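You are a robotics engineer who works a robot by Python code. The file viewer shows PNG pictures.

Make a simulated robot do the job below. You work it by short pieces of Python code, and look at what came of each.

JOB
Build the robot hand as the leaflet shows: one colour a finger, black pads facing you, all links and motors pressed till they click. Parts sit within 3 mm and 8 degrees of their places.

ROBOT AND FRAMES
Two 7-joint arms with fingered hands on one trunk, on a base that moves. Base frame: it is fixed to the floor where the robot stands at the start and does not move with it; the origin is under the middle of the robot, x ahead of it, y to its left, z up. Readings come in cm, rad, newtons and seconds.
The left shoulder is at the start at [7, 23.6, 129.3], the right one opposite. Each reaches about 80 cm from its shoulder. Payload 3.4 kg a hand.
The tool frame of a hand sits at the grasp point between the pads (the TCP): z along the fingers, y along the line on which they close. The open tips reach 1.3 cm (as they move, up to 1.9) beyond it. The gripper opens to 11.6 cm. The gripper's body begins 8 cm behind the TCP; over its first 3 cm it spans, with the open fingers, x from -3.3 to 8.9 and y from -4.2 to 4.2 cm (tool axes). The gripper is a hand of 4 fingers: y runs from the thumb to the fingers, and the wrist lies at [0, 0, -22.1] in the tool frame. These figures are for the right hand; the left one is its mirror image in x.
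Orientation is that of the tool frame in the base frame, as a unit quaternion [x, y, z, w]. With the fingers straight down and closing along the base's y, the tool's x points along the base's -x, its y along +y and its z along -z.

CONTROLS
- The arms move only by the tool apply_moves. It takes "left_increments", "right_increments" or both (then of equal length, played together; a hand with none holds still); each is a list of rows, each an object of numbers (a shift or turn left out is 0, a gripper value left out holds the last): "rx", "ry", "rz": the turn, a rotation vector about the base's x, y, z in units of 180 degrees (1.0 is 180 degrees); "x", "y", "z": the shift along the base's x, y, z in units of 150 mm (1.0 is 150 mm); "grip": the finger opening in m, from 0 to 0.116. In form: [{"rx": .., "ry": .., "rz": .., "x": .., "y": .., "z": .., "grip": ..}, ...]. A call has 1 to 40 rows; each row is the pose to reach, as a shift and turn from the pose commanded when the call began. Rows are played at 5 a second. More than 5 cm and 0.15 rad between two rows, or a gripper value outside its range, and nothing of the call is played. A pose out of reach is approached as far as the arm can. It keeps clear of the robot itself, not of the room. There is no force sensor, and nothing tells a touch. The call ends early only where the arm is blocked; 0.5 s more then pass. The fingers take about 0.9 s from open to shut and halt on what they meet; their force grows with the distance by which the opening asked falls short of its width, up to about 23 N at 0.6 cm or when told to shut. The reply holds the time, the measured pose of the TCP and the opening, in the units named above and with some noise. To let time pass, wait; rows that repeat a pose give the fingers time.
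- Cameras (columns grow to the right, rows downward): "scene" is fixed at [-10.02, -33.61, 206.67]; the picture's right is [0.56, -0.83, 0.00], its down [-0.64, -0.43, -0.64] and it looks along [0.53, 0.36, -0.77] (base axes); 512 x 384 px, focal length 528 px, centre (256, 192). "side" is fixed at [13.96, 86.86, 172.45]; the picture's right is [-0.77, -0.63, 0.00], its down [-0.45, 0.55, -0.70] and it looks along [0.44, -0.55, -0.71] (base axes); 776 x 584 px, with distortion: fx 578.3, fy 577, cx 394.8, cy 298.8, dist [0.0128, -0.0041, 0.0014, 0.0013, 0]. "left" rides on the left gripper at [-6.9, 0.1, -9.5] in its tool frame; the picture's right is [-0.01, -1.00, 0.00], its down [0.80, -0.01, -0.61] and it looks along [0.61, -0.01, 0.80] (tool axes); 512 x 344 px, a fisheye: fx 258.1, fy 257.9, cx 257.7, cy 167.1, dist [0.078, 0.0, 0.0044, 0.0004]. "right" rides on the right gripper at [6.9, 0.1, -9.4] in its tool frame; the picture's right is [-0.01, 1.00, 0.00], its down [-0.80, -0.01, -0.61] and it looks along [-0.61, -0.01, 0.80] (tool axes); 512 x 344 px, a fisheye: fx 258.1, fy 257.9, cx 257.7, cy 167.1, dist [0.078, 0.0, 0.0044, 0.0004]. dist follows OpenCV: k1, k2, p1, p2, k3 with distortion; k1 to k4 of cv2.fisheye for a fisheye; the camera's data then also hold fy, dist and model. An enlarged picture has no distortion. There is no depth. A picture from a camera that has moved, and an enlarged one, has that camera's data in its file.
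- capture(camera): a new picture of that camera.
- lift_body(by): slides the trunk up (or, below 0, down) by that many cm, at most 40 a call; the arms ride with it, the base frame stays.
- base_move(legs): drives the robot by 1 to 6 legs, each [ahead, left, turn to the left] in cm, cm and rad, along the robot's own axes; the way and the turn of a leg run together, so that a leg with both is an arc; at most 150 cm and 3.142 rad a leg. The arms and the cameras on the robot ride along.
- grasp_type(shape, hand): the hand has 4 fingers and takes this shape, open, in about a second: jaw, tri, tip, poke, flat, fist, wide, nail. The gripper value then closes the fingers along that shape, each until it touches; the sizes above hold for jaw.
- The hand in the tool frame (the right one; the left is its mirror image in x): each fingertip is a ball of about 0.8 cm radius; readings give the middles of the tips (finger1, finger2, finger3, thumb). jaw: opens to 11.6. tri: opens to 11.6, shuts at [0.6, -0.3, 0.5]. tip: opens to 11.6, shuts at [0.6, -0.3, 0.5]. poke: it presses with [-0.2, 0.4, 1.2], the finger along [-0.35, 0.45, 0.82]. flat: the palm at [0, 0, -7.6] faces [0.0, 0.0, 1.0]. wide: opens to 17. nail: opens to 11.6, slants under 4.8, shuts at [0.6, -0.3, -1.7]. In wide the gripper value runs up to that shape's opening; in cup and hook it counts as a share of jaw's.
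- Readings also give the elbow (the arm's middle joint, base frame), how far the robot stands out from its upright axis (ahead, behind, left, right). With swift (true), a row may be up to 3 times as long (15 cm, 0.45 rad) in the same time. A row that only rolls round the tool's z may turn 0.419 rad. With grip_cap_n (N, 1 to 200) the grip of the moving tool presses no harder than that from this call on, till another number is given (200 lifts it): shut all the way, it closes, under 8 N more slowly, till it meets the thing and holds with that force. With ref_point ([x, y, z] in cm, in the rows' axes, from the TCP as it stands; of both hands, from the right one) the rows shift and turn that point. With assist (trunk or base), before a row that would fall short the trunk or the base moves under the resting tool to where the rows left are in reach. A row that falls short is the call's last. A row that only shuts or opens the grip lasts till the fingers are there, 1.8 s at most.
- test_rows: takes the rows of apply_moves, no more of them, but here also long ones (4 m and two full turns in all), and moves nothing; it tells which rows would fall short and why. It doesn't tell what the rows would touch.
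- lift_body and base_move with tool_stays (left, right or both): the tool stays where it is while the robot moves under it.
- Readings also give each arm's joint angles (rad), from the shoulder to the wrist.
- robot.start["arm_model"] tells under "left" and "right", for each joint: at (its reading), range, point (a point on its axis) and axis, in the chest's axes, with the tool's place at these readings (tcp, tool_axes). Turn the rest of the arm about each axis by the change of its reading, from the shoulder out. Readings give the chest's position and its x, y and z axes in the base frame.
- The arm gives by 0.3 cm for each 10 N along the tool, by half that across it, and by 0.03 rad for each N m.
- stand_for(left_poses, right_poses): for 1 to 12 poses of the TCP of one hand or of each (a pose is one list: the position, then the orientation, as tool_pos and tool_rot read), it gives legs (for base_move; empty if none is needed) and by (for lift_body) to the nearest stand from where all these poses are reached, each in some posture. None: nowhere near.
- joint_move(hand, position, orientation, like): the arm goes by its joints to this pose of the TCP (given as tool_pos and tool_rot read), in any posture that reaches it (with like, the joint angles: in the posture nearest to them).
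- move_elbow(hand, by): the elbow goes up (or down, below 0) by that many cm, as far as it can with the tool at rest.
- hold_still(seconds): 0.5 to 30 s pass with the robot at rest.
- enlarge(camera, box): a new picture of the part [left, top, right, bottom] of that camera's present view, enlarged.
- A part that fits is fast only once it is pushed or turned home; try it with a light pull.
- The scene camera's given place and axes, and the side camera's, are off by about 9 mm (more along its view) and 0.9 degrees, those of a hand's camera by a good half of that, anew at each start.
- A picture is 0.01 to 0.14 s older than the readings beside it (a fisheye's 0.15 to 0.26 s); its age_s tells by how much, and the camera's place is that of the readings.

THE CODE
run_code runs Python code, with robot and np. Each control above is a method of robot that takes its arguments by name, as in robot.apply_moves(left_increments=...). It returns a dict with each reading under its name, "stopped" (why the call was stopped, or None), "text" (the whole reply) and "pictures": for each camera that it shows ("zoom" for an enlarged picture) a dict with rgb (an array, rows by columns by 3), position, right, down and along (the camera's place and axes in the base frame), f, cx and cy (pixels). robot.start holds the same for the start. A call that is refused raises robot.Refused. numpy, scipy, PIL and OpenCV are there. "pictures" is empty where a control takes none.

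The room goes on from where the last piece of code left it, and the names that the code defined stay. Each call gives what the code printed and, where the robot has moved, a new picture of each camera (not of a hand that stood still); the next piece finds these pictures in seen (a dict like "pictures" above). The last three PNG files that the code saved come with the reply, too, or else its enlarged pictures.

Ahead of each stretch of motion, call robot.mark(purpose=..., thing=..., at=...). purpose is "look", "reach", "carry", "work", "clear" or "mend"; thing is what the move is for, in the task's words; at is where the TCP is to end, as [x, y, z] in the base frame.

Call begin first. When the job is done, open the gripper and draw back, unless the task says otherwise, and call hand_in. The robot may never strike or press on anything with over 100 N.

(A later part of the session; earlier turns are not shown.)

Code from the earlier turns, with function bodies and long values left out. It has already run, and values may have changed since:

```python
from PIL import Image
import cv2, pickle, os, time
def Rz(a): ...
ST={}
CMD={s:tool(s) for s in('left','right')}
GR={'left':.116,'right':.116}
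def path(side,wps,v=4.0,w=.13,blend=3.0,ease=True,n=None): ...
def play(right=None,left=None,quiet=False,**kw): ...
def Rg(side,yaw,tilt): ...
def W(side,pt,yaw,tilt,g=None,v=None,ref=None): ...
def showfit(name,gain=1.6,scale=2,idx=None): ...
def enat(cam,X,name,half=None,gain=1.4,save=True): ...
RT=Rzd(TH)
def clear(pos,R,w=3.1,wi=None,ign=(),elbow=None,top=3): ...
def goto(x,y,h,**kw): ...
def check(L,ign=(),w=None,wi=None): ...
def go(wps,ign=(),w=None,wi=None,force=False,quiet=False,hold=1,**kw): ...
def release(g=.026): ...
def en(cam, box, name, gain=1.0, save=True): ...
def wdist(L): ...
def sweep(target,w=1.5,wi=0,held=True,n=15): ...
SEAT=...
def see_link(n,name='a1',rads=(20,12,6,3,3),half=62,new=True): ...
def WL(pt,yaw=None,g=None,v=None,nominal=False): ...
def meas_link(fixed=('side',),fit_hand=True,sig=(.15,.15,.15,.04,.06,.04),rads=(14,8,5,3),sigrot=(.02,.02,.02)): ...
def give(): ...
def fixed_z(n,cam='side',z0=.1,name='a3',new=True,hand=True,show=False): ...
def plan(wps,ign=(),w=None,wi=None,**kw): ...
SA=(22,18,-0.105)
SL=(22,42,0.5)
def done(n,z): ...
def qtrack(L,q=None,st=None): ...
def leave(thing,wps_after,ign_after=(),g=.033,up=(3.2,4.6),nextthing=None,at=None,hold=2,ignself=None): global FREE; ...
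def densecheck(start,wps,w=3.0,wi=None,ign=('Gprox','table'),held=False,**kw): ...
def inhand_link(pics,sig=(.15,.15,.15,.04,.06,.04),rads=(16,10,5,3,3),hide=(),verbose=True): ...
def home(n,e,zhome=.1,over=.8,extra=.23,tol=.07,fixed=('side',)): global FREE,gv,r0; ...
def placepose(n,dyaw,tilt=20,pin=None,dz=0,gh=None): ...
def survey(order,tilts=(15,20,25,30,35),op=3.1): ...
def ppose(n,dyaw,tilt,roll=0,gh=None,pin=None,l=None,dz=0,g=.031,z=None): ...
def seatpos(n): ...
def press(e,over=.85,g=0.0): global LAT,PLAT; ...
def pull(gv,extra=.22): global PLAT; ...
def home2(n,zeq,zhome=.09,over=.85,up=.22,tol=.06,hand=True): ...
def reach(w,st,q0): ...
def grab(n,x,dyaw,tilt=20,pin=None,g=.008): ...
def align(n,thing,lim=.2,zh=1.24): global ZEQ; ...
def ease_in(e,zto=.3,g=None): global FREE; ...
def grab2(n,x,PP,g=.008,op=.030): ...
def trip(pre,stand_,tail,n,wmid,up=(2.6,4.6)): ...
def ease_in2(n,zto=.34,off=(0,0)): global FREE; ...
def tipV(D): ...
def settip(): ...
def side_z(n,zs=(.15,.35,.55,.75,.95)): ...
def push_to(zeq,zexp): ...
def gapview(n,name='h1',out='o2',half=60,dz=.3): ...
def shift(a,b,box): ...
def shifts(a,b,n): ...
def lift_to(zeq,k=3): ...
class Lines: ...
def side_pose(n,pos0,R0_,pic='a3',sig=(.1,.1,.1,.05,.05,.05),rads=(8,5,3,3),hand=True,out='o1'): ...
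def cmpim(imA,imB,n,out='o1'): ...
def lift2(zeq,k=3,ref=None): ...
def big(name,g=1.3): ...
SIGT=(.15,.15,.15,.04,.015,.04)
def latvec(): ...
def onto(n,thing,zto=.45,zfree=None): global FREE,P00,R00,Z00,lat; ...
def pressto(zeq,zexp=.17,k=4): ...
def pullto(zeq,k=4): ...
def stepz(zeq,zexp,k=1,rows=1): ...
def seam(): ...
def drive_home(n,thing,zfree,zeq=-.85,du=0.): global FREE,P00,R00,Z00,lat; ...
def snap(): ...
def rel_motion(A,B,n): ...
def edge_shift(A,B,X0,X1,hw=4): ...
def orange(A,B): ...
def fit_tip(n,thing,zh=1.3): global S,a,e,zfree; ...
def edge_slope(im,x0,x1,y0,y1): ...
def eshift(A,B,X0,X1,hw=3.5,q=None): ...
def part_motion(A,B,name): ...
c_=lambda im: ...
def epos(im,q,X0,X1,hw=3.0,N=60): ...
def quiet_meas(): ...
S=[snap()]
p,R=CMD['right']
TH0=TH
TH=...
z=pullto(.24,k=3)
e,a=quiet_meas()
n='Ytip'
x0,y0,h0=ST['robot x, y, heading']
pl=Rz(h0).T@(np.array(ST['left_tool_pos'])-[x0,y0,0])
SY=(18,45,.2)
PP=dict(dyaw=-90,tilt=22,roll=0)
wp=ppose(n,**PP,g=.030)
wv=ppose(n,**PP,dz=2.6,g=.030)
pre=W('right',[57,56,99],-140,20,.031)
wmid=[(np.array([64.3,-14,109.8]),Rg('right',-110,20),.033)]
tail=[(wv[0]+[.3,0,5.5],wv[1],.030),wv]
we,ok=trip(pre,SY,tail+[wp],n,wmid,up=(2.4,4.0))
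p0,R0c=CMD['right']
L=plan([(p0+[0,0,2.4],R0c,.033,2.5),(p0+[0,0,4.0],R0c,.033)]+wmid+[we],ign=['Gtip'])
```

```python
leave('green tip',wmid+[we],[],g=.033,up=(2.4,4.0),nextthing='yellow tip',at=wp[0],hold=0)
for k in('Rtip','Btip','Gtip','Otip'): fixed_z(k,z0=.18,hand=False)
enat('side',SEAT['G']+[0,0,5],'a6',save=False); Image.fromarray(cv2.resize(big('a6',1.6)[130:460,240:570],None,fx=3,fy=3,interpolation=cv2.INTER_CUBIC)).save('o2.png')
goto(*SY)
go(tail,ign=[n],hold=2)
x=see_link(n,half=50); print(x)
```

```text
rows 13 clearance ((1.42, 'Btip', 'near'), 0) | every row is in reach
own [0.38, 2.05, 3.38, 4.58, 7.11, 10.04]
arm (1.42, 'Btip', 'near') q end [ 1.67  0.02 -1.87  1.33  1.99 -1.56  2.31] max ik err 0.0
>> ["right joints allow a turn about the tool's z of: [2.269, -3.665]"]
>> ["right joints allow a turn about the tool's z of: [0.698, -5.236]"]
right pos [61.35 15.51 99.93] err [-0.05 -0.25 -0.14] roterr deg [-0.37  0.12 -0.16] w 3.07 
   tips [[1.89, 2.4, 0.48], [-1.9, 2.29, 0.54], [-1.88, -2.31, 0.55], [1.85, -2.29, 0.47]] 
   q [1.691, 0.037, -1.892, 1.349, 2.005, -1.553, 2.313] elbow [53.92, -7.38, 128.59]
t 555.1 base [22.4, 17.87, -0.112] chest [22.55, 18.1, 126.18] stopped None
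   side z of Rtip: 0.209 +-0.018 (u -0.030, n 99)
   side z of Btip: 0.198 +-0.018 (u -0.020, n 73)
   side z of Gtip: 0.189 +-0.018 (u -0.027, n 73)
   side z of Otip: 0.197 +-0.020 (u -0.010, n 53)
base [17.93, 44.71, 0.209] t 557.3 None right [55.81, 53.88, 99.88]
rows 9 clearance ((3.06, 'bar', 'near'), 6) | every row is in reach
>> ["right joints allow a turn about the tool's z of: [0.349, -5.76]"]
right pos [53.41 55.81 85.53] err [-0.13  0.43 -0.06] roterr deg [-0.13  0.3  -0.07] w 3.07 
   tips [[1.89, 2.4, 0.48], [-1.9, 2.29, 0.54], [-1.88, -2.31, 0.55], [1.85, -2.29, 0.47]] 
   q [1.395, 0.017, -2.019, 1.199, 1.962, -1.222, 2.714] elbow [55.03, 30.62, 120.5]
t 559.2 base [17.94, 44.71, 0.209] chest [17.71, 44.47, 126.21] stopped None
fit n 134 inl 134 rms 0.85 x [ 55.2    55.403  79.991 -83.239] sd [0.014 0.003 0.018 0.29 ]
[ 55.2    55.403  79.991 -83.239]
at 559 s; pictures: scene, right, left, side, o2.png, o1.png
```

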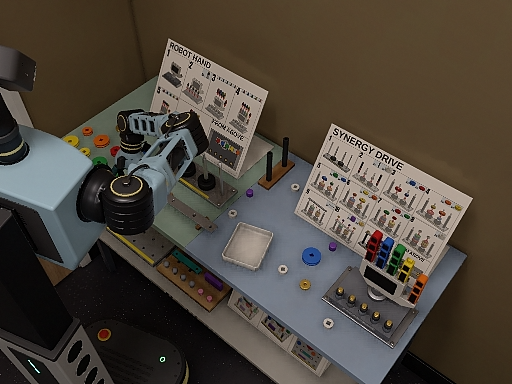

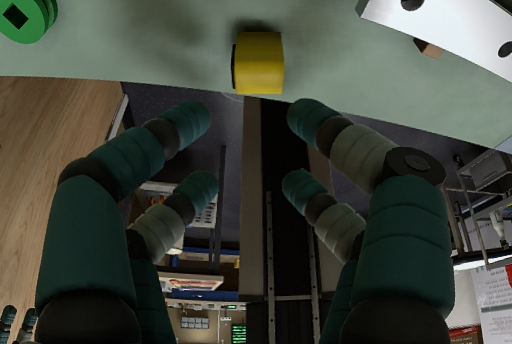

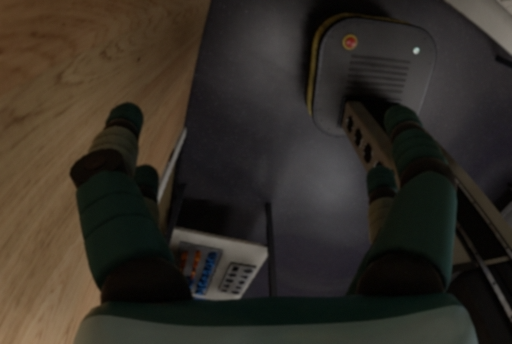

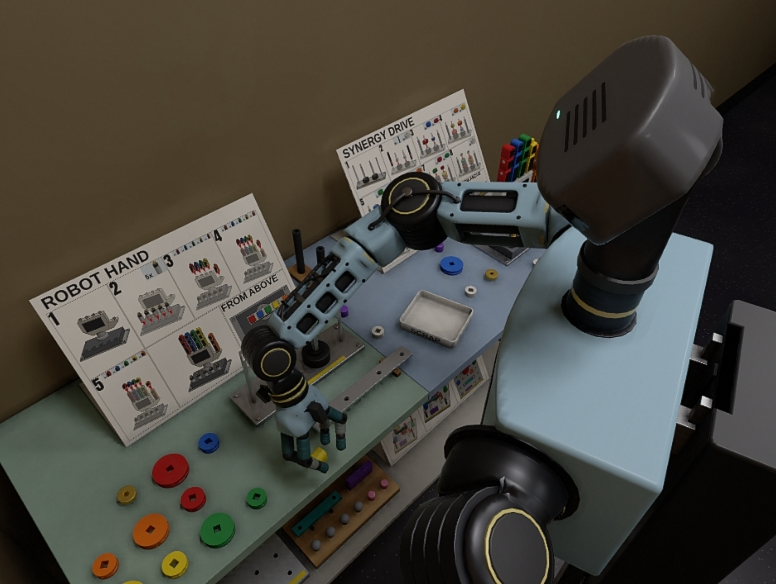

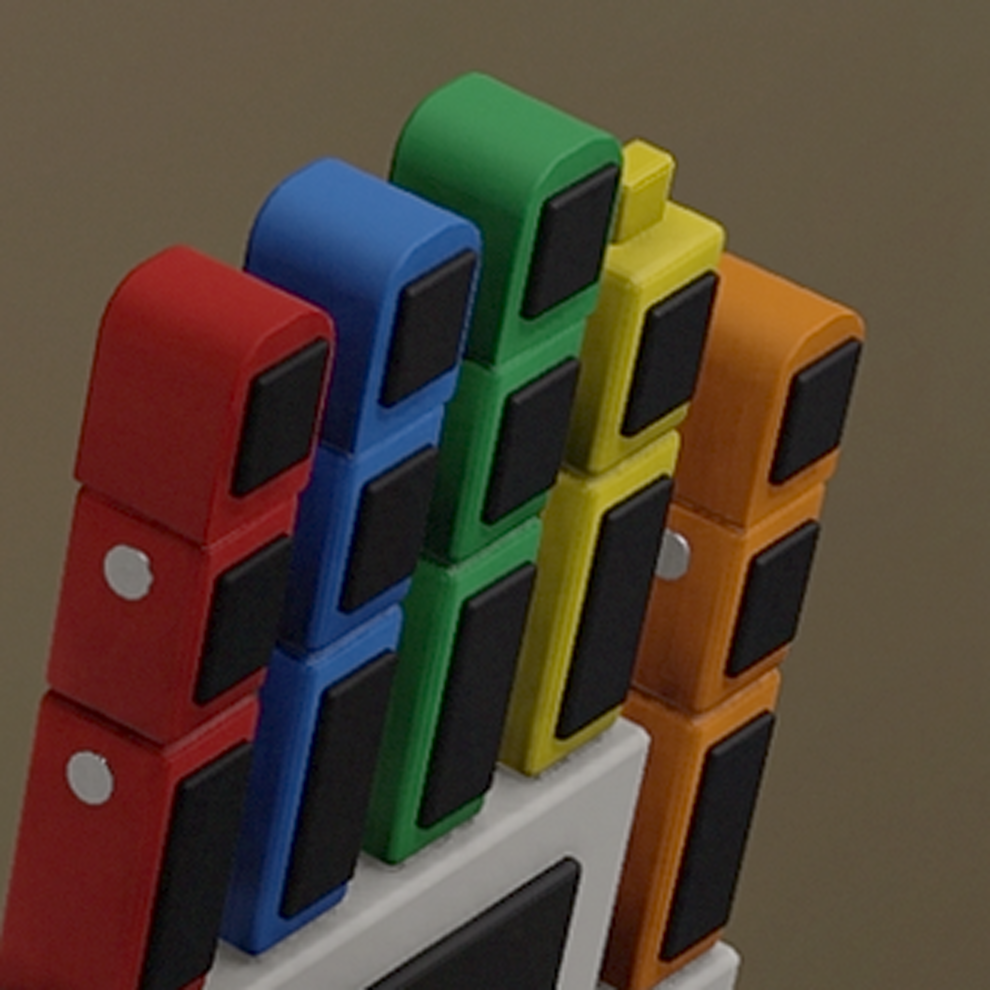

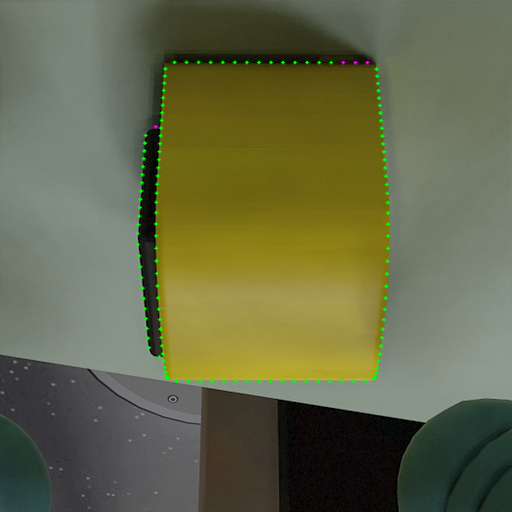

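```python
ok=grab2(n,x,PP); assert ok
tgt=seatpos(n); robot.mark(purpose='carry',thing='yellow tip',at=[float(v) for v in WL(tgt,nominal=True)[0]])
en('right',[185,25,325,175],'a1',save=False); inhand_link(['a1'],sig=SIGT,rads=(20,12,6,3,3)); showfit('o2',scale=1)
p0,R0c=CMD['right']
wps=[(p0+[0,0,2.8],R0c,0.0,2.5),(p0+[.2,0,7.5],Rg('right',-165,22),0.0),W('right',[57,52,102],-115,21,0.)]
oo=densecheck(CMD['right'],wps,w=1.8,wi=0,held=True,ign=['table']); print(min(o[1] for o in oo),min(o[2] for o in oo))
assert min(o[1][0] for o in oo)>.55 and min(o[2][0] for o in oo)>.45
go(wps,w=1.8,wi=0,hold=0,quiet=True)
assert sweep(SA,1.8,0,n=40)
goto(*SA)
wps=[WL(tgt+RT@[-3.6,18,4.6],yaw=TH-12),WL(tgt+RT@[-3.1,2.5,5.0],yaw=TH),WL(tgt+RT@[-.3,0,3.9]),WL(tgt+RT@[0,.15,1.7],v=2)]
oo=densecheck(CMD['right'],wps,w=1.8,wi=0,held=True,ign=['table'])
print(min(o[1] for o in oo),min(o[2] for o in oo)); print(*oo[-10:],sep='\n')
L=path('right',wps); print([t[0] for t in qtrack(L)][::3],min(wdist(L)))
assert min(o[1][0] for o in oo)>.6 and min(o[2][0] for o in oo)>.45
go(wps,w=1.8,wi=0,hold=2)
e,a=meas_link(sig=SIGT)
```

```text
move [ 0.275 -0.349 -2.67 ]
rows 4 clearance ((0.78, 'table', 'near'), 3) | every row is in reach
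>> ["right joints allow a turn about the tool's z of: [0.349, -5.585]"]
>> ["right joints allow a turn about the tool's z of: [0.349, -5.585]"]
width 1.62 [[1.91, 1.85, 0.56], [-1.94, 0.86, 0.3], [-1.93, -0.74, 0.3], [1.74, -1.72, 0.38]]
fit n 91 inl 91 rms 0.52 x [ 0.032 -0.071  0.062 -0.003 -0.01  -0.002] sd [0.017 0.006 0.029 0.011 0.012 0.009]
   in hand: grip pt [1.912 0.121 0.362] turn vs nominal (deg, tool axes) [-0.2 -0.6 -0.1]
(1.61, 'bar', 'near') (3.16, 'bar')
rows 11 clearance ((1.91, 'table', 'near'), 0) | every row is in reach
>> ["right joints allow a turn about the tool's z of: [1.396, -4.887]"]
sweep to [ 60.325  11.7   103.094] (9.35, 'pole1', 'near') (9.28, 'pole1')
base [21.74, 17.61, -0.099] t 566.4 None right [60.32, 12.47, 103.18]
(1.25, 'Gtip', 'near') (0.78, 'Ymid')
(array([ 61.7,  -0.5, 107.4]), (12.82, 'Rtip', 'idle'), (15.59, 'Rtip'))
(array([ 62.1,  -4.2, 108.6]), (9.78, 'Rtip', 'idle'), (11.95, 'Rtip'))
(array([ 62.4,  -8. , 109.8]), (6.99, 'Rtip', 'idle'), (8.44, 'Rtip'))
(array([ 62.5, -11.8, 110.4]), (5.07, 'Rtip', 'idle'), (5.03, 'Rtip'))
(array([ 62.3, -15.7, 110.5]), (2.94, 'Rtip', 'near'), (2.45, 'Rtip'))
(array([ 62.2, -19.6, 110.6]), (2.75, 'Rtip', 'near'), (2.27, 'Rtip'))
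(array([ 62. , -23.5, 110.6]), (2.82, 'Btip', 'near'), (2.29, 'Gtip'))
(array([ 63.5, -26.7, 110. ]), (2.39, 'Gtip', 'near'), (1.38, 'Gtip'))
(array([ 64.6, -27.7, 108.4]), (1.67, 'Gtip', 'near'), (0.9, 'Gtip'))
(array([ 64.8, -27.6, 107.4]), (1.25, 'Gtip', 'near'), (0.78, 'Ymid'))
[array([ 1.79,  0.13, -1.87,  1.52,  1.94, -1.67,  1.92]), array([ 1.91,  0.47, -1.89,  1.75,  1.85, -1.74,  1.59]), array([ 2.01,  0.8 , -1.94,  1.87,  1.71, -1.79,  1.17]), array([ 2.08,  1.12, -2.01,  1.9 ,  1.51, -1.79,  0.73]), array([ 2.01,  1.11, -2.05,  1.75,  1.43, -1.67,  0.58])] 38.0
rows 15 clearance ((1.25, 'Gtip', 'near'), 12) | every row is in reach
>> ["right joints allow a turn about the tool's z of: [2.443, -3.491]"]
right pos [ 64.73 -27.77 107.29] err [-0.05 -0.13 -0.12] roterr deg [ 0.12  0.19 -0.11] w 1.56 
   tips [[1.93, 1.54, 0.43], [-1.89, 0.42, 0.22], [-1.95, -0.55, 0.11], [1.81, -1.62, 0.41]] 
   q [2.012, 1.121, -2.051, 1.752, 1.433, -1.672, 0.583] elbow [37.52, -31.64, 130.83]
t 570.3 base [21.74, 17.6, -0.099] chest [21.83, 17.84, 126.02] stopped None
fit n 85 inl 85 rms 0.4 x [ 0.018  0.031 -0.039  0.015 -0.003 -0.006] sd [0.018 0.006 0.029 0.012 0.013 0.009]
   in hand: grip pt [1.931 0.152 0.323] turn vs nominal (deg, tool axes) [ 0.7 -0.8 -0.4]
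fit n 298 inl 282 rms 0.8 x [-0.    -0.     0.001 -0.048 -0.26  -0.137] sd [0.001 0.001 0.001 0.012 0.016 0.016]
   hand only: link-seat [-0.105 -0.138  1.484]
JOINT link-seat [-0.112 -0.152  1.477] turn [-0.8  1.3 -0.3] sd [0.007 0.024 0.019] [0.8 0.4 0.5] scales [0.002 0.005] fixed off [0.012 0.024 0.011] grip pt [1.933 0.151 0.329] vis-cmd [-0.131 -0.299 -0.245]
at 570 s; pictures: scene, right, left, side, o2.png, o1.png
```

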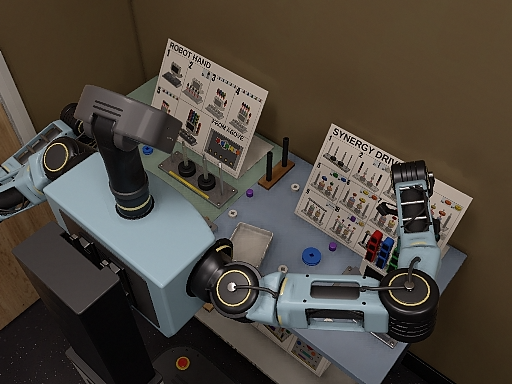

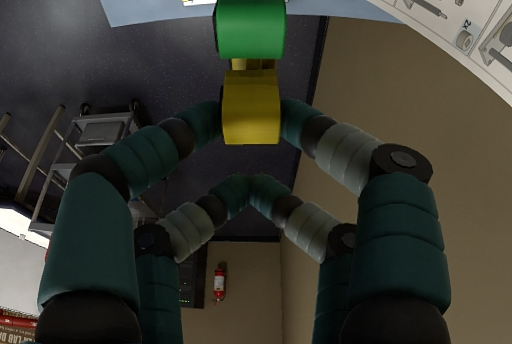

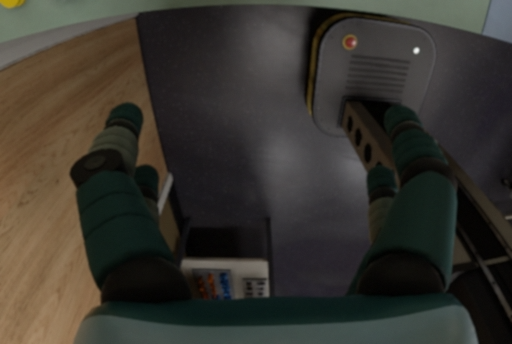

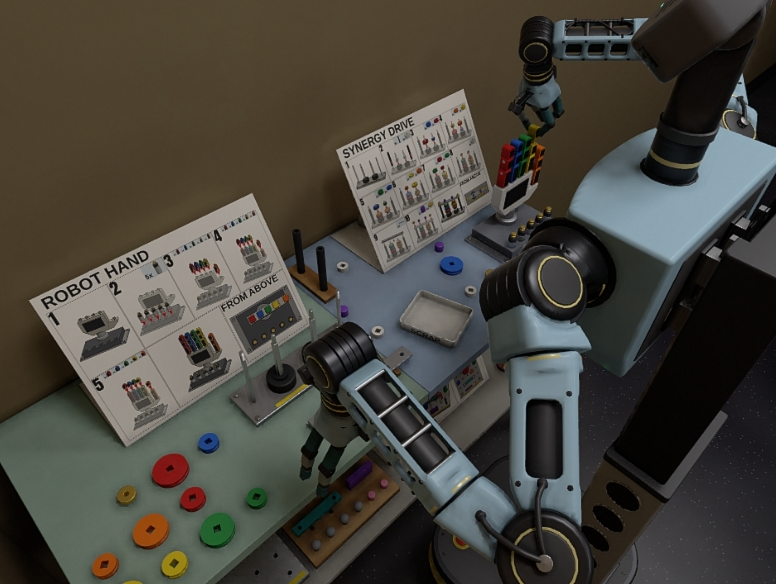

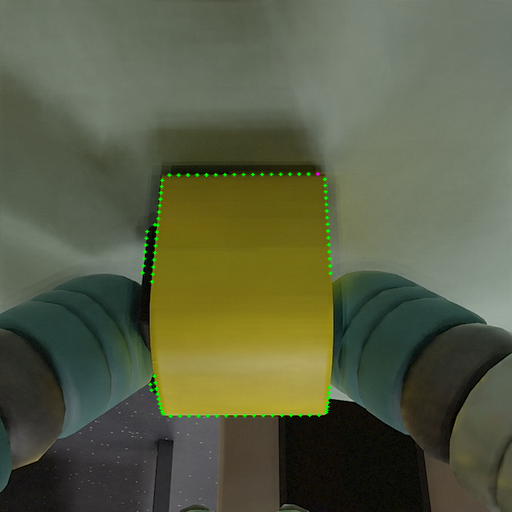

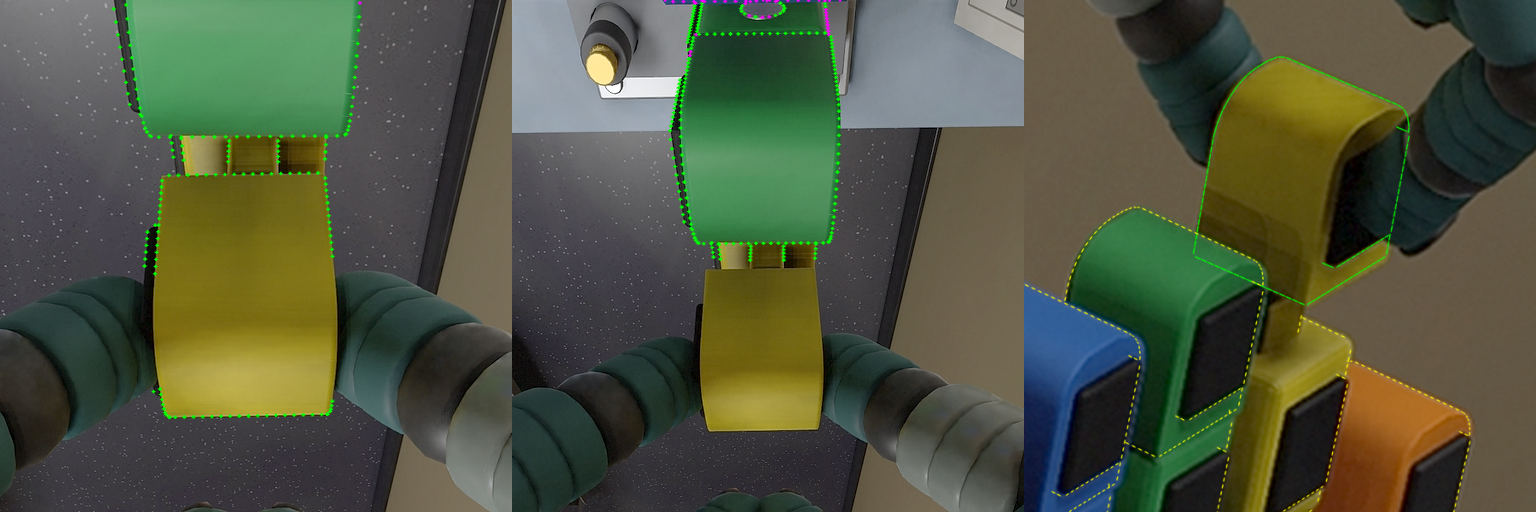

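```python
z=fit_tip(n,'yellow tip',zh=1.28)
if z is not None and z<.2:
    z=pullto(.24,k=3); S.append(snap()); e,a=quiet_meas()
    for nm in ('Ytip','Ymid'): part_motion(S[0][0],S[1][0],nm)
```

```text
rows 4 clearance ((1.09, 'Gtip', 'near'), 1) | every row is in reach
>> ["right joints allow a turn about the tool's z of: [2.443, -3.491]"]
fit n 85 inl 85 rms 0.38 x [ 0.007 -0.015 -0.03  -0.007 -0.001 -0.004] sd [0.018 0.007 0.029 0.012 0.013 0.01 ]
   in hand: grip pt [1.941 0.136 0.299] turn vs nominal (deg, tool axes) [ 0.6 -1.4 -0.5]
fit n 295 inl 275 rms 0.97 x [-0.    -0.001  0.001  0.001 -0.023 -0.127] sd [0.001 0.001 0.001 0.012 0.014 0.016]
   hand only: link-seat [-0.02   0.126  1.448]
JOINT link-seat [-0.029  0.052  1.381] turn [0.2 0.  0.4] sd [0.007 0.023 0.019] [0.8 0.4 0.5] scales [0.009 0.007] fixed off [0.013 0.025 0.009] grip pt [1.891 0.132 0.399] vis-cmd [-0.119 -0.191 -0.096]
   side z of Ytip: 1.346 +-0.018 (u -0.015, n 74)
>> ["right joints allow a turn about the tool's z of: [2.269, -3.491]"]
side z of Ytip: 0.161 +-0.019 (u -0.002, n 45) score 44.0
PRESS zeq -0.85 z 0.161 F(cam) 29.3 F(give) 26.2 [-0.02   0.328  0.786]
fit n 37 inl 37 rms 0.27 x [-0.021 -0.04  -0.198 -0.     0.    -0.01 ] sd [0.035 0.012 0.051 0.02  0.015 0.013]
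   in hand: grip pt [1.87  0.092 0.202] turn vs nominal (deg, tool axes) [ 0.7 -1.3 -0.9]
fit n 275 inl 253 rms 0.91 x [-0.001 -0.     0.     0.053 -0.123  0.009] sd [0.001 0.001 0.001 0.011 0.011 0.013]
   hand only: link-seat [0.021 0.06  0.213]
JOINT link-seat [0.    0.014 0.17 ] turn [ 0.2 -0.1  0.2] sd [0.008 0.027 0.021] [1.1 0.6 0.7] scales [0.007 0.013] fixed off [0.012 0.025 0.009] grip pt [1.839 0.088 0.266] vis-cmd [-0.096 -0.031  0.799]
>> ["right joints allow a turn about the tool's z of: [2.269, -3.491]"]
side z of Ytip: 0.183 +-0.020 (u -0.004, n 44) score 44.0
zeq 0.24 z 0.183 F(cam) -1.7 F(give) -1.1 [ 0.034  0.106 -0.034]
      pose [-0.005  0.005  0.187] [ 0.  -0.   0.3] in hand [ 0.7 -1.1 -0.8]
Ytip pad left -0.52 px (-0.53 px/deg) | pad right 0.05 px (0.01 px/deg) | pad top 0.50 px (-0.00 px/deg) | pad foot 0.25 px (0.00 px/deg)
Ymid pad left -0.04 px (-0.53 px/deg) | pad right -0.06 px (0.01 px/deg) | pad top 0.10 px (-0.00 px/deg) | pad foot 0.11 px (0.00 px/deg)
at 574 s; pictures: scene, right, side, o0.png, o1.png
```

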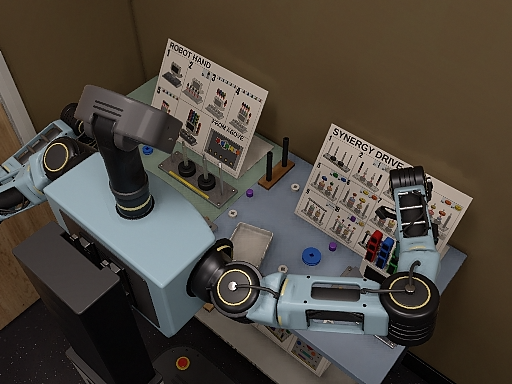

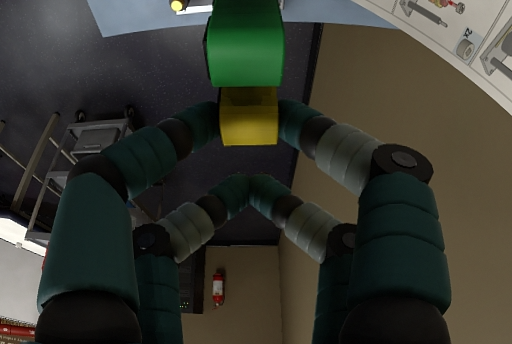

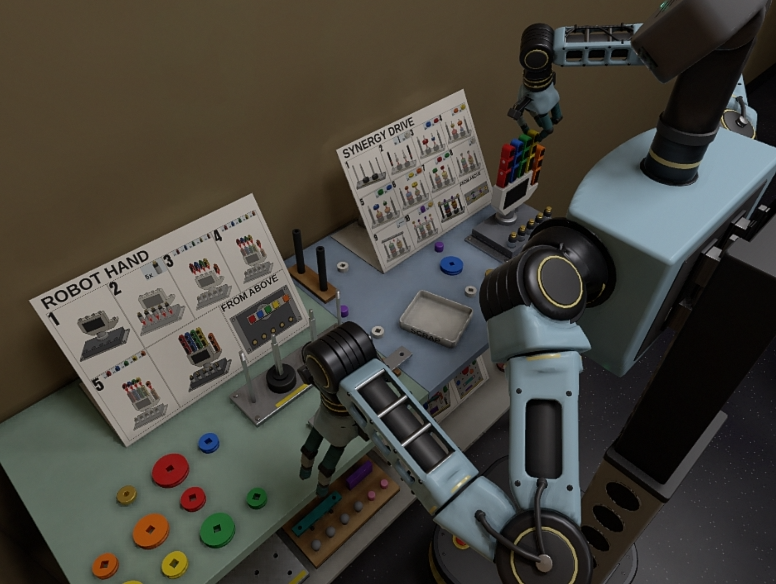

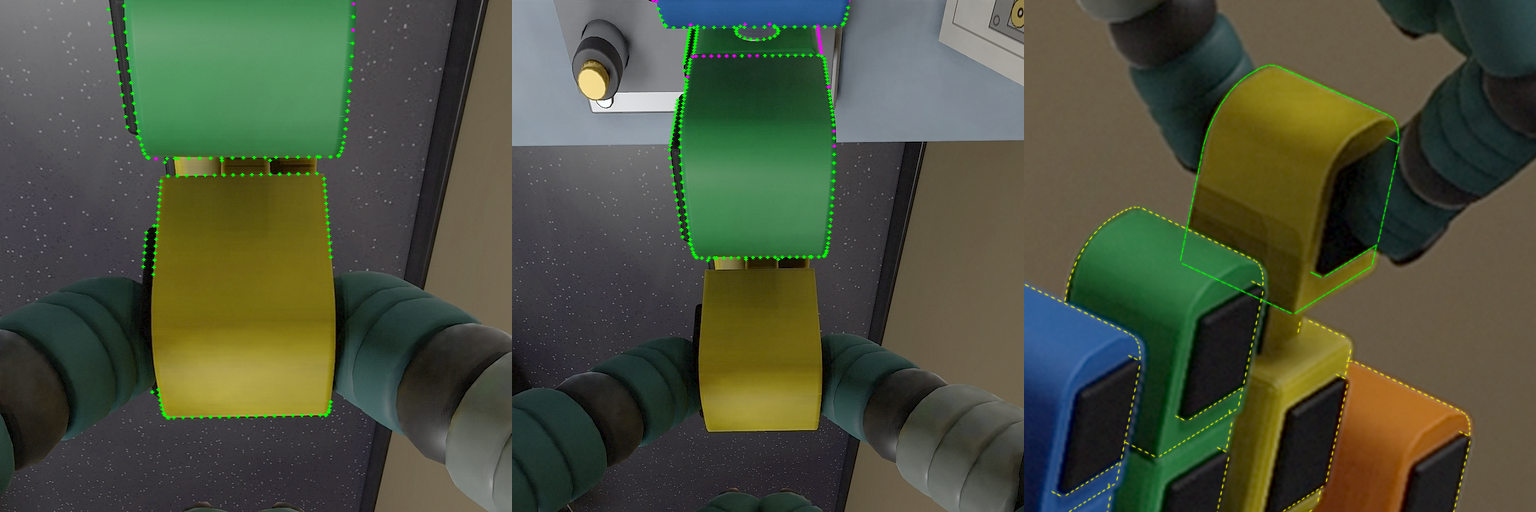

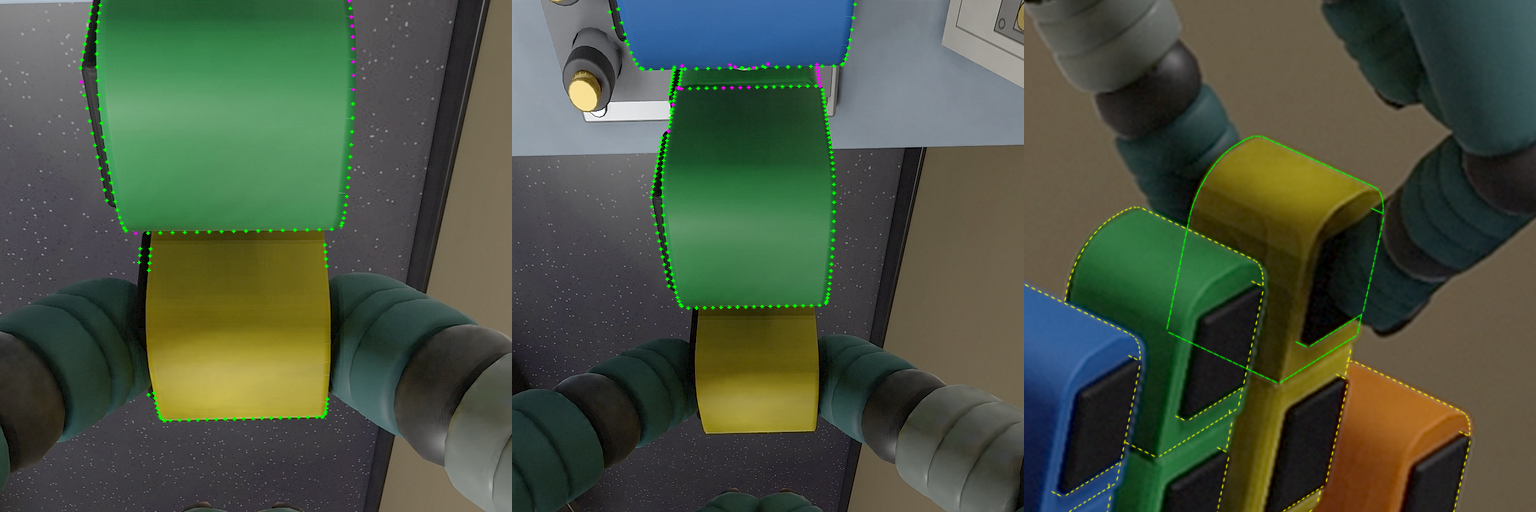

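```python
done('Ytip',.18)
p0,R0c=CMD['right']
wps=[(np.array([61.5,-19,111.]),Rg('right',-90,20),.036),(np.array([58,3,109.]),Rg('right',-70,15),.05)]
GR['right']=.033; L=plan([(p0+[0,0,2.4],R0c,.033,2.5),(p0+[0,0,4.2],R0c,.033)]+wps,ign=['Ytip']); GR['right']=0.
for (a_,b_,g_),t,d in zip(L,qtrack(L),wdist(L)): print(a_,t[0],d,clear(a_,b_,g_*100,elbow=t[2],top=2))
assert min(wdist(L))>28
GR['right']=.033; L=path('right',[(p0+[0,0,2.4],R0c,.033,2.5),(p0+[0,0,4.2],R0c,.033)]+wps); L=L+L[-1:]; ok=check(L,ign=['Ytip']); GR['right']=0.; assert ok
robot.mark(purpose='clear',thing='yellow tip',at=[float(v) for v in wps[-1][0]])
release(.033); FREE=np.zeros(3)
play(right=L)
for f in 'RBGYO':
    for k,z0 in (('prox',.1),('mid',.14),('tip',.19)): fixed_z(f+k,z0=z0,hand=False)
enat('side',SEAT['G']+[0,0,2],'a6',save=False); Image.fromarray(big('a6',1.6)).save('o1.png')
q=enat('scene',SEAT['G']+RT@[-3,0,-2],'a7',save=False); en('scene',[315,215,440,355],'a7',save=False); Image.fromarray(cv2.resize(big('a7',1.3),None,fx=2,fy=2,interpolation=cv2.INTER_CUBIC)).save('o2.png')
```

```text
rows 11 clearance ((1.4, 'Gtip', 'near'), 0) | every row is in reach
wdist 33.0 41.2
[ 64.875 -27.58  107.194] [ 2.    1.13 -2.03  1.76  1.42 -1.66  0.6 ] 41.2 [(0.4, 'Ytip', 'near'), (1.4, 'Gtip', 'near')]
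[ 64.675 -27.07  109.688] [ 2.04  1.12 -2.01  1.77  1.45 -1.71  0.59] 41.0 [(2.19, 'Ytip', 'near'), (2.49, 'Gtip', 'near')]
[ 63.535 -24.172 110.536] [ 2.06  1.12 -1.99  1.86  1.49 -1.75  0.64] 39.1 [(2.8, 'Gtip', 'near'), (3.13, 'Btip', 'near')]
[ 62.18  -20.716 110.842] [ 2.07  1.09 -1.97  1.96  1.53 -1.77  0.72] 37.0 [(3.1, 'Btip', 'near'), (3.28, 'Rtip', 'near')]
[ 61.21  -17.155 110.829] [ 2.07  1.05 -1.95  2.03  1.58 -1.77  0.78] 35.4 [(3.23, 'Rtip', 'near'), (4.39, 'Btip', 'idle')]
[ 60.624 -13.492 110.499] [ 2.05  0.98 -1.93  2.08  1.61 -1.74  0.84] 34.2 [(4.19, 'Rtip', 'idle'), (5.35, 'Btip', 'idle')]
[ 60.041  -9.827 110.166] [ 2.04  0.9  -1.9   2.11  1.65 -1.71  0.9 ] 33.5 [(5.74, 'Rtip', 'idle'), (7.76, 'Rmid', 'idle')]
[ 59.458  -6.162 109.833] [ 2.02  0.81 -1.87  2.13  1.68 -1.69  0.95] 33.1 [(8.75, 'Rtip', 'idle'), (10.24, 'Rmid', 'idle')]
[ 58.875  -2.497 109.5  ] [ 2.    0.71 -1.85  2.13  1.71 -1.66  1.  ] 33.0 [(12.26, 'Rtip', 'idle'), (13.32, 'Rmid', 'idle')]
[ 58.292   1.168 109.167] [ 1.98  0.6  -1.82  2.12  1.73 -1.63  1.04] 33.3 [(15.98, 'Rtip', 'idle'), (16.76, 'Rmid', 'idle')]
[ 58.   3. 109.] [ 1.98  0.55 -1.8   2.11  1.73 -1.62  1.05] 33.6 [(17.86, 'Rtip', 'idle'), (18.54, 'Rmid', 'idle')]
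rows 12 clearance ((1.4, 'Gtip', 'near'), 0) | every row is in reach
>> ["right joints allow a turn about the tool's z of: [2.269, -3.491]"]
>> ["right joints allow a turn about the tool's z of: [1.92, -4.014]"]
right pos [ 58.13   2.85 108.9 ] err [ 0.13 -0.15 -0.1 ] roterr deg [-0.09  0.45 -0.26] w 4.92 
   tips [[1.86, 3.24, 0.51], [-1.89, 3.27, 0.48], [-1.9, -3.27, 0.49], [1.79, -3.25, 0.44]] 
   q [1.99, 0.559, -1.817, 2.114, 1.742, -1.607, 1.047] elbow [47.69, -20.95, 135.67]
t 579.0 base [21.74, 17.6, -0.099] chest [21.91, 17.8, 125.93] stopped None
   side z of Rprox: 0.123 +-0.026 (u -0.041, n 83)
   side z of Rmid: 0.188 +-0.052 (u -0.006, n 21)
   side z of Rtip: -0.089 +-0.037 (u -0.002, n 24)
   side z of Bprox: 0.137 +-0.084 (u -0.003, n 16)
   side z of Bmid: 0.173 +-0.043 (u -0.021, n 22)
   side z of Btip: 0.206 +-0.023 (u -0.014, n 57)
   side z of Gprox: 0.032 +-0.046 (u -0.020, n 40)
   side z of Gmid: 0.118 +-0.032 (u -0.031, n 34)
   side z of Gtip: 0.192 +-0.018 (u -0.021, n 74)
   side z of Yprox: 0.095 +-0.036 (u -0.010, n 47)
   side z of Ymid: 0.123 +-0.032 (u -0.019, n 34)
   side z of Ytip: 0.190 +-0.018 (u -0.014, n 74)
   side z of Oprox: 0.102 +-0.037 (u 0.007, n 47)
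   side z of Omid: 0.128 +-0.030 (u -0.009, n 43)
   side z of Otip: 0.194 +-0.020 (u -0.008, n 54)
at 579 s; pictures: scene, right, side, o1.png, o2.png
```

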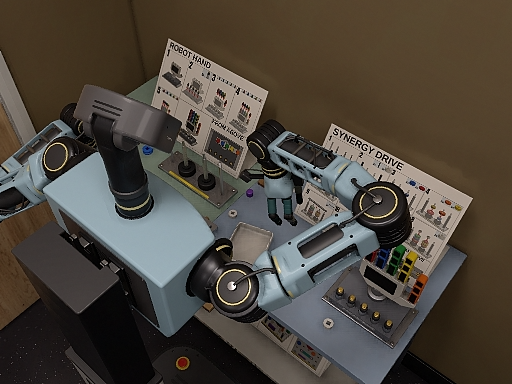

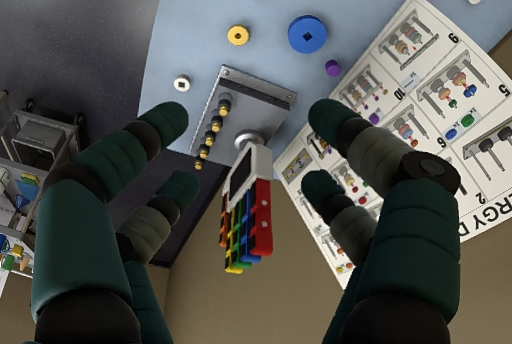

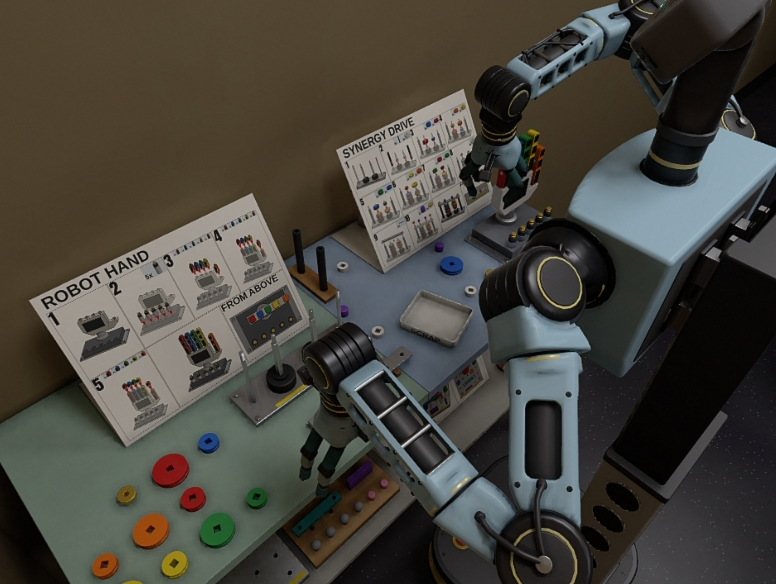

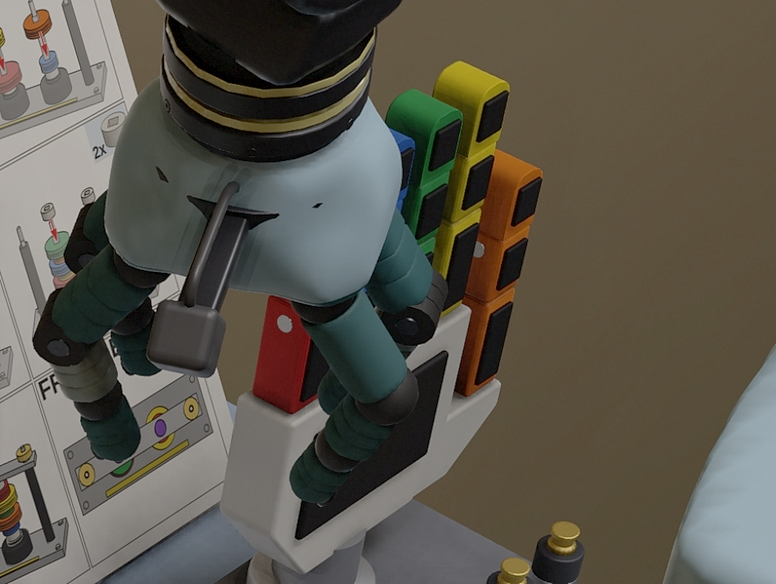

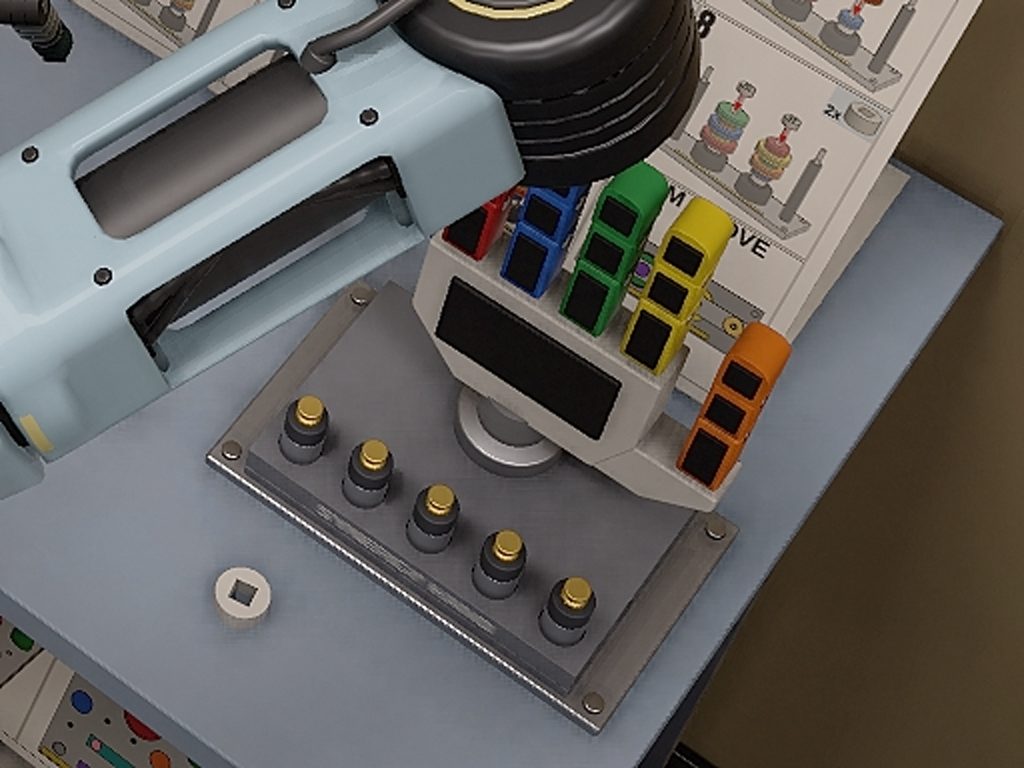

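```python
en('right',[195,150,305,285],'f1',save=False); en('right',[165,75,275,185],'f2',save=False)
Image.fromarray(np.hstack([cv2.resize(big(k,1.4)[::-1,::-1],(768,768),interpolation=cv2.INTER_CUBIC) for k in('f1','f2')])).save('o1.png')
s0=robot.start['pictures']; 
Image.fromarray(np.hstack([s0['side']['rgb'],seen['side']['rgb']])).save('o2.png')
Image.fromarray(cv2.resize(np.hstack([s0['scene']['rgb'],seen['scene']['rgb']]),None,fx=1.6,fy=1.6,interpolation=cv2.INTER_CUBIC)).save('o3.png')
```

```text
at 579 s; pictures: o1.png, o2.png, o3.png
```

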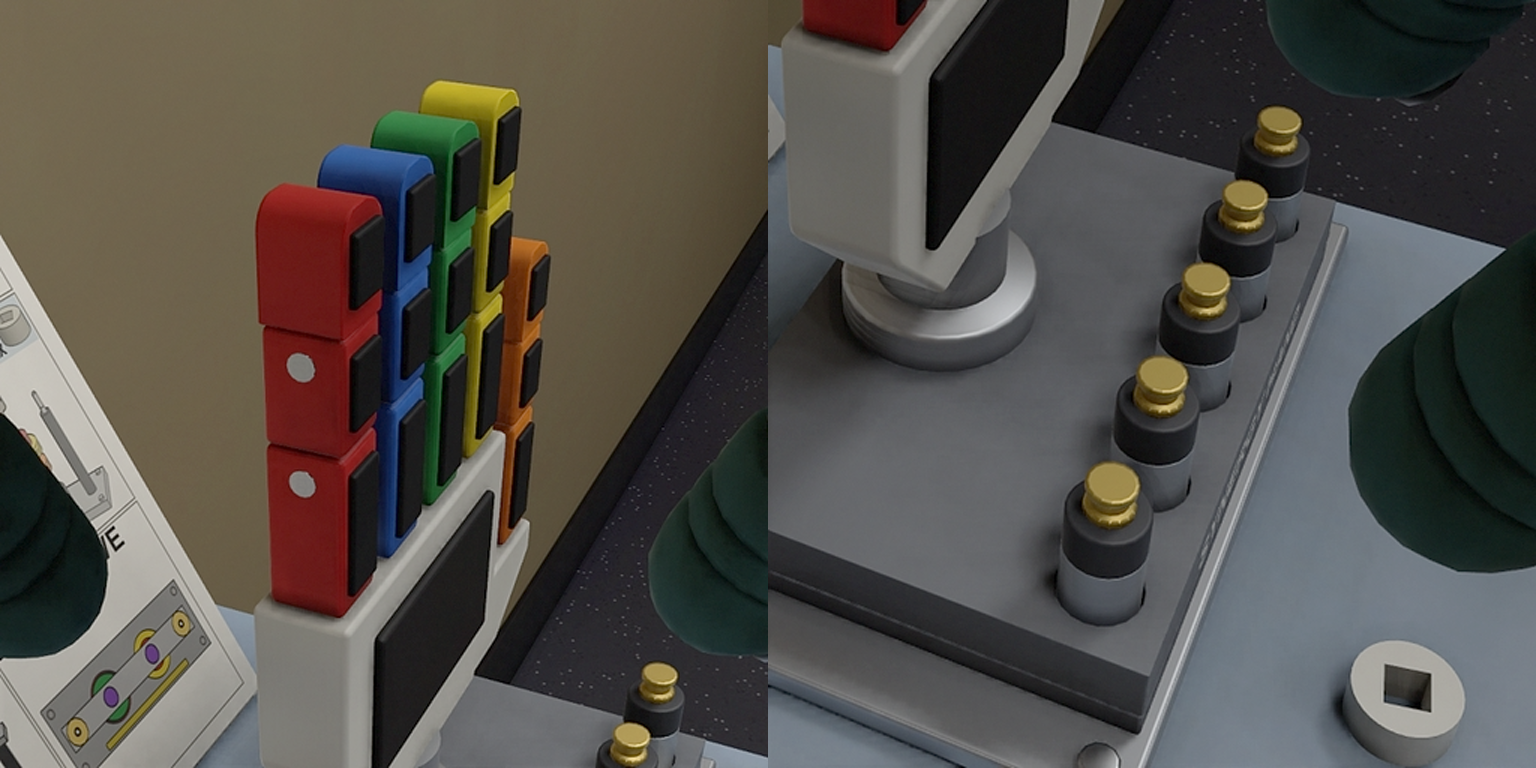

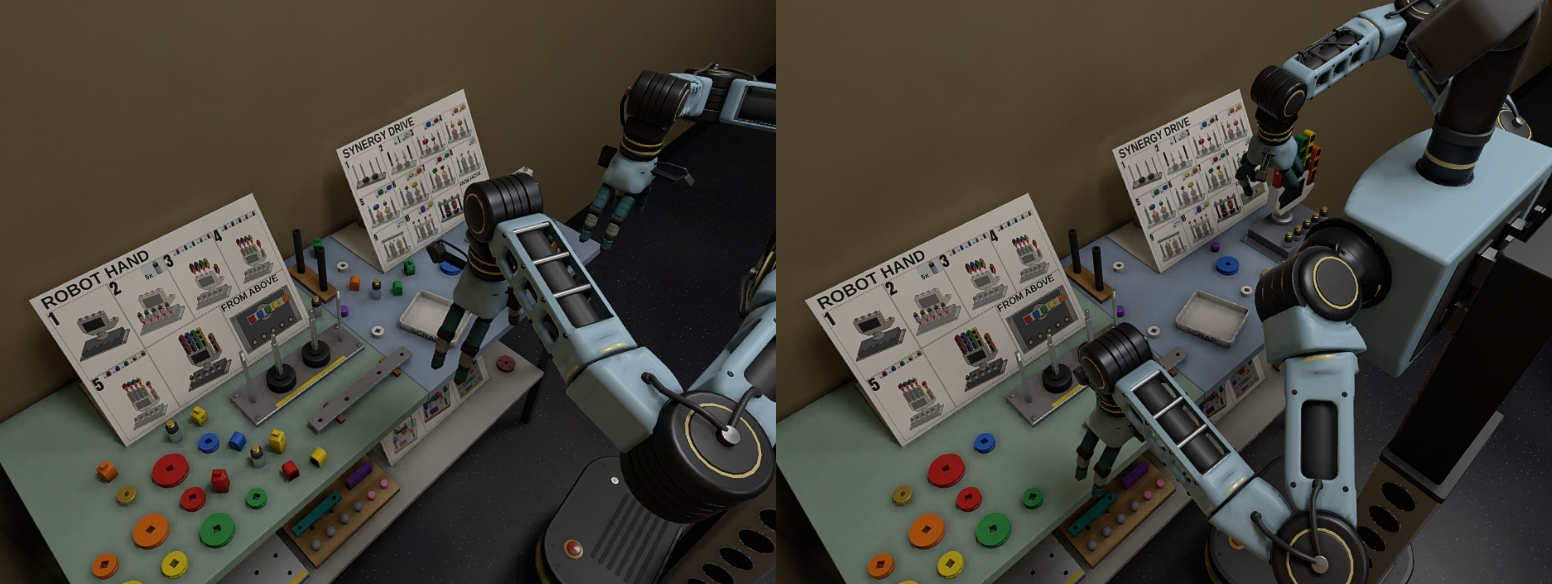

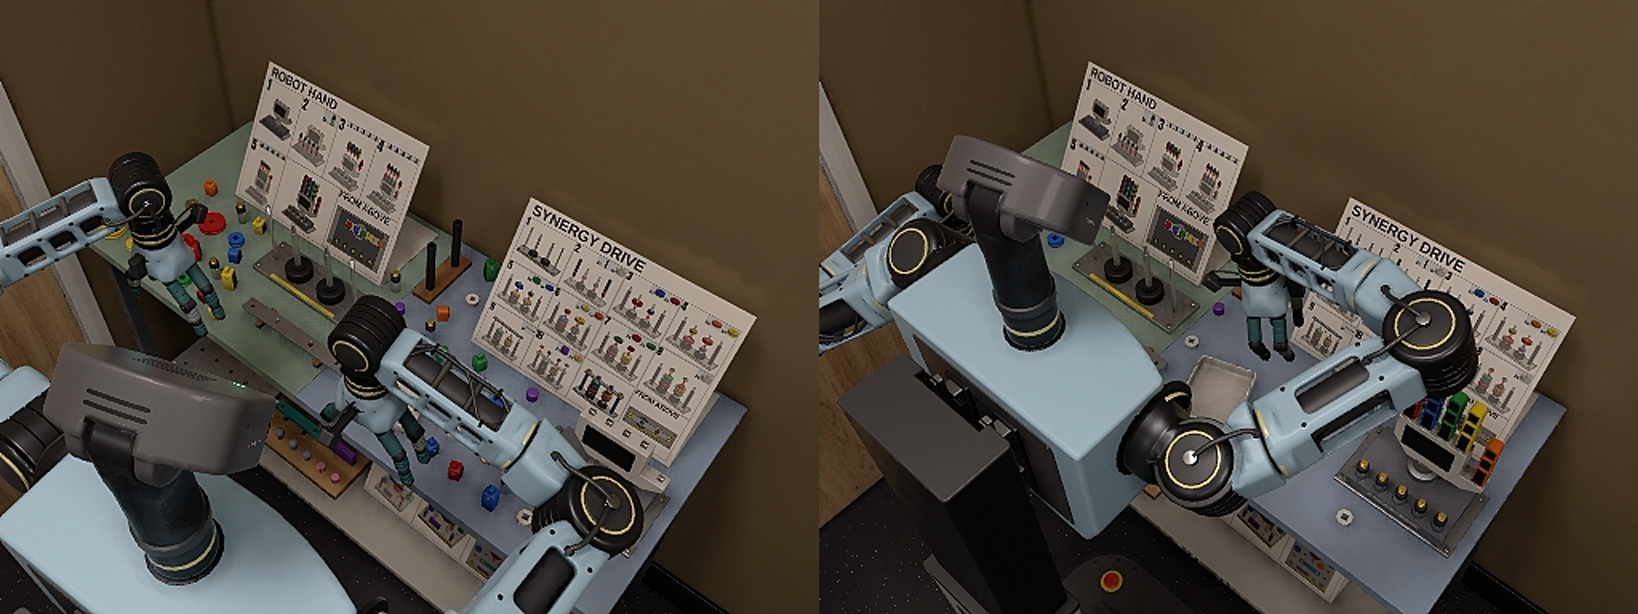

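Request:
hand_in()

```text
Handed in.
```

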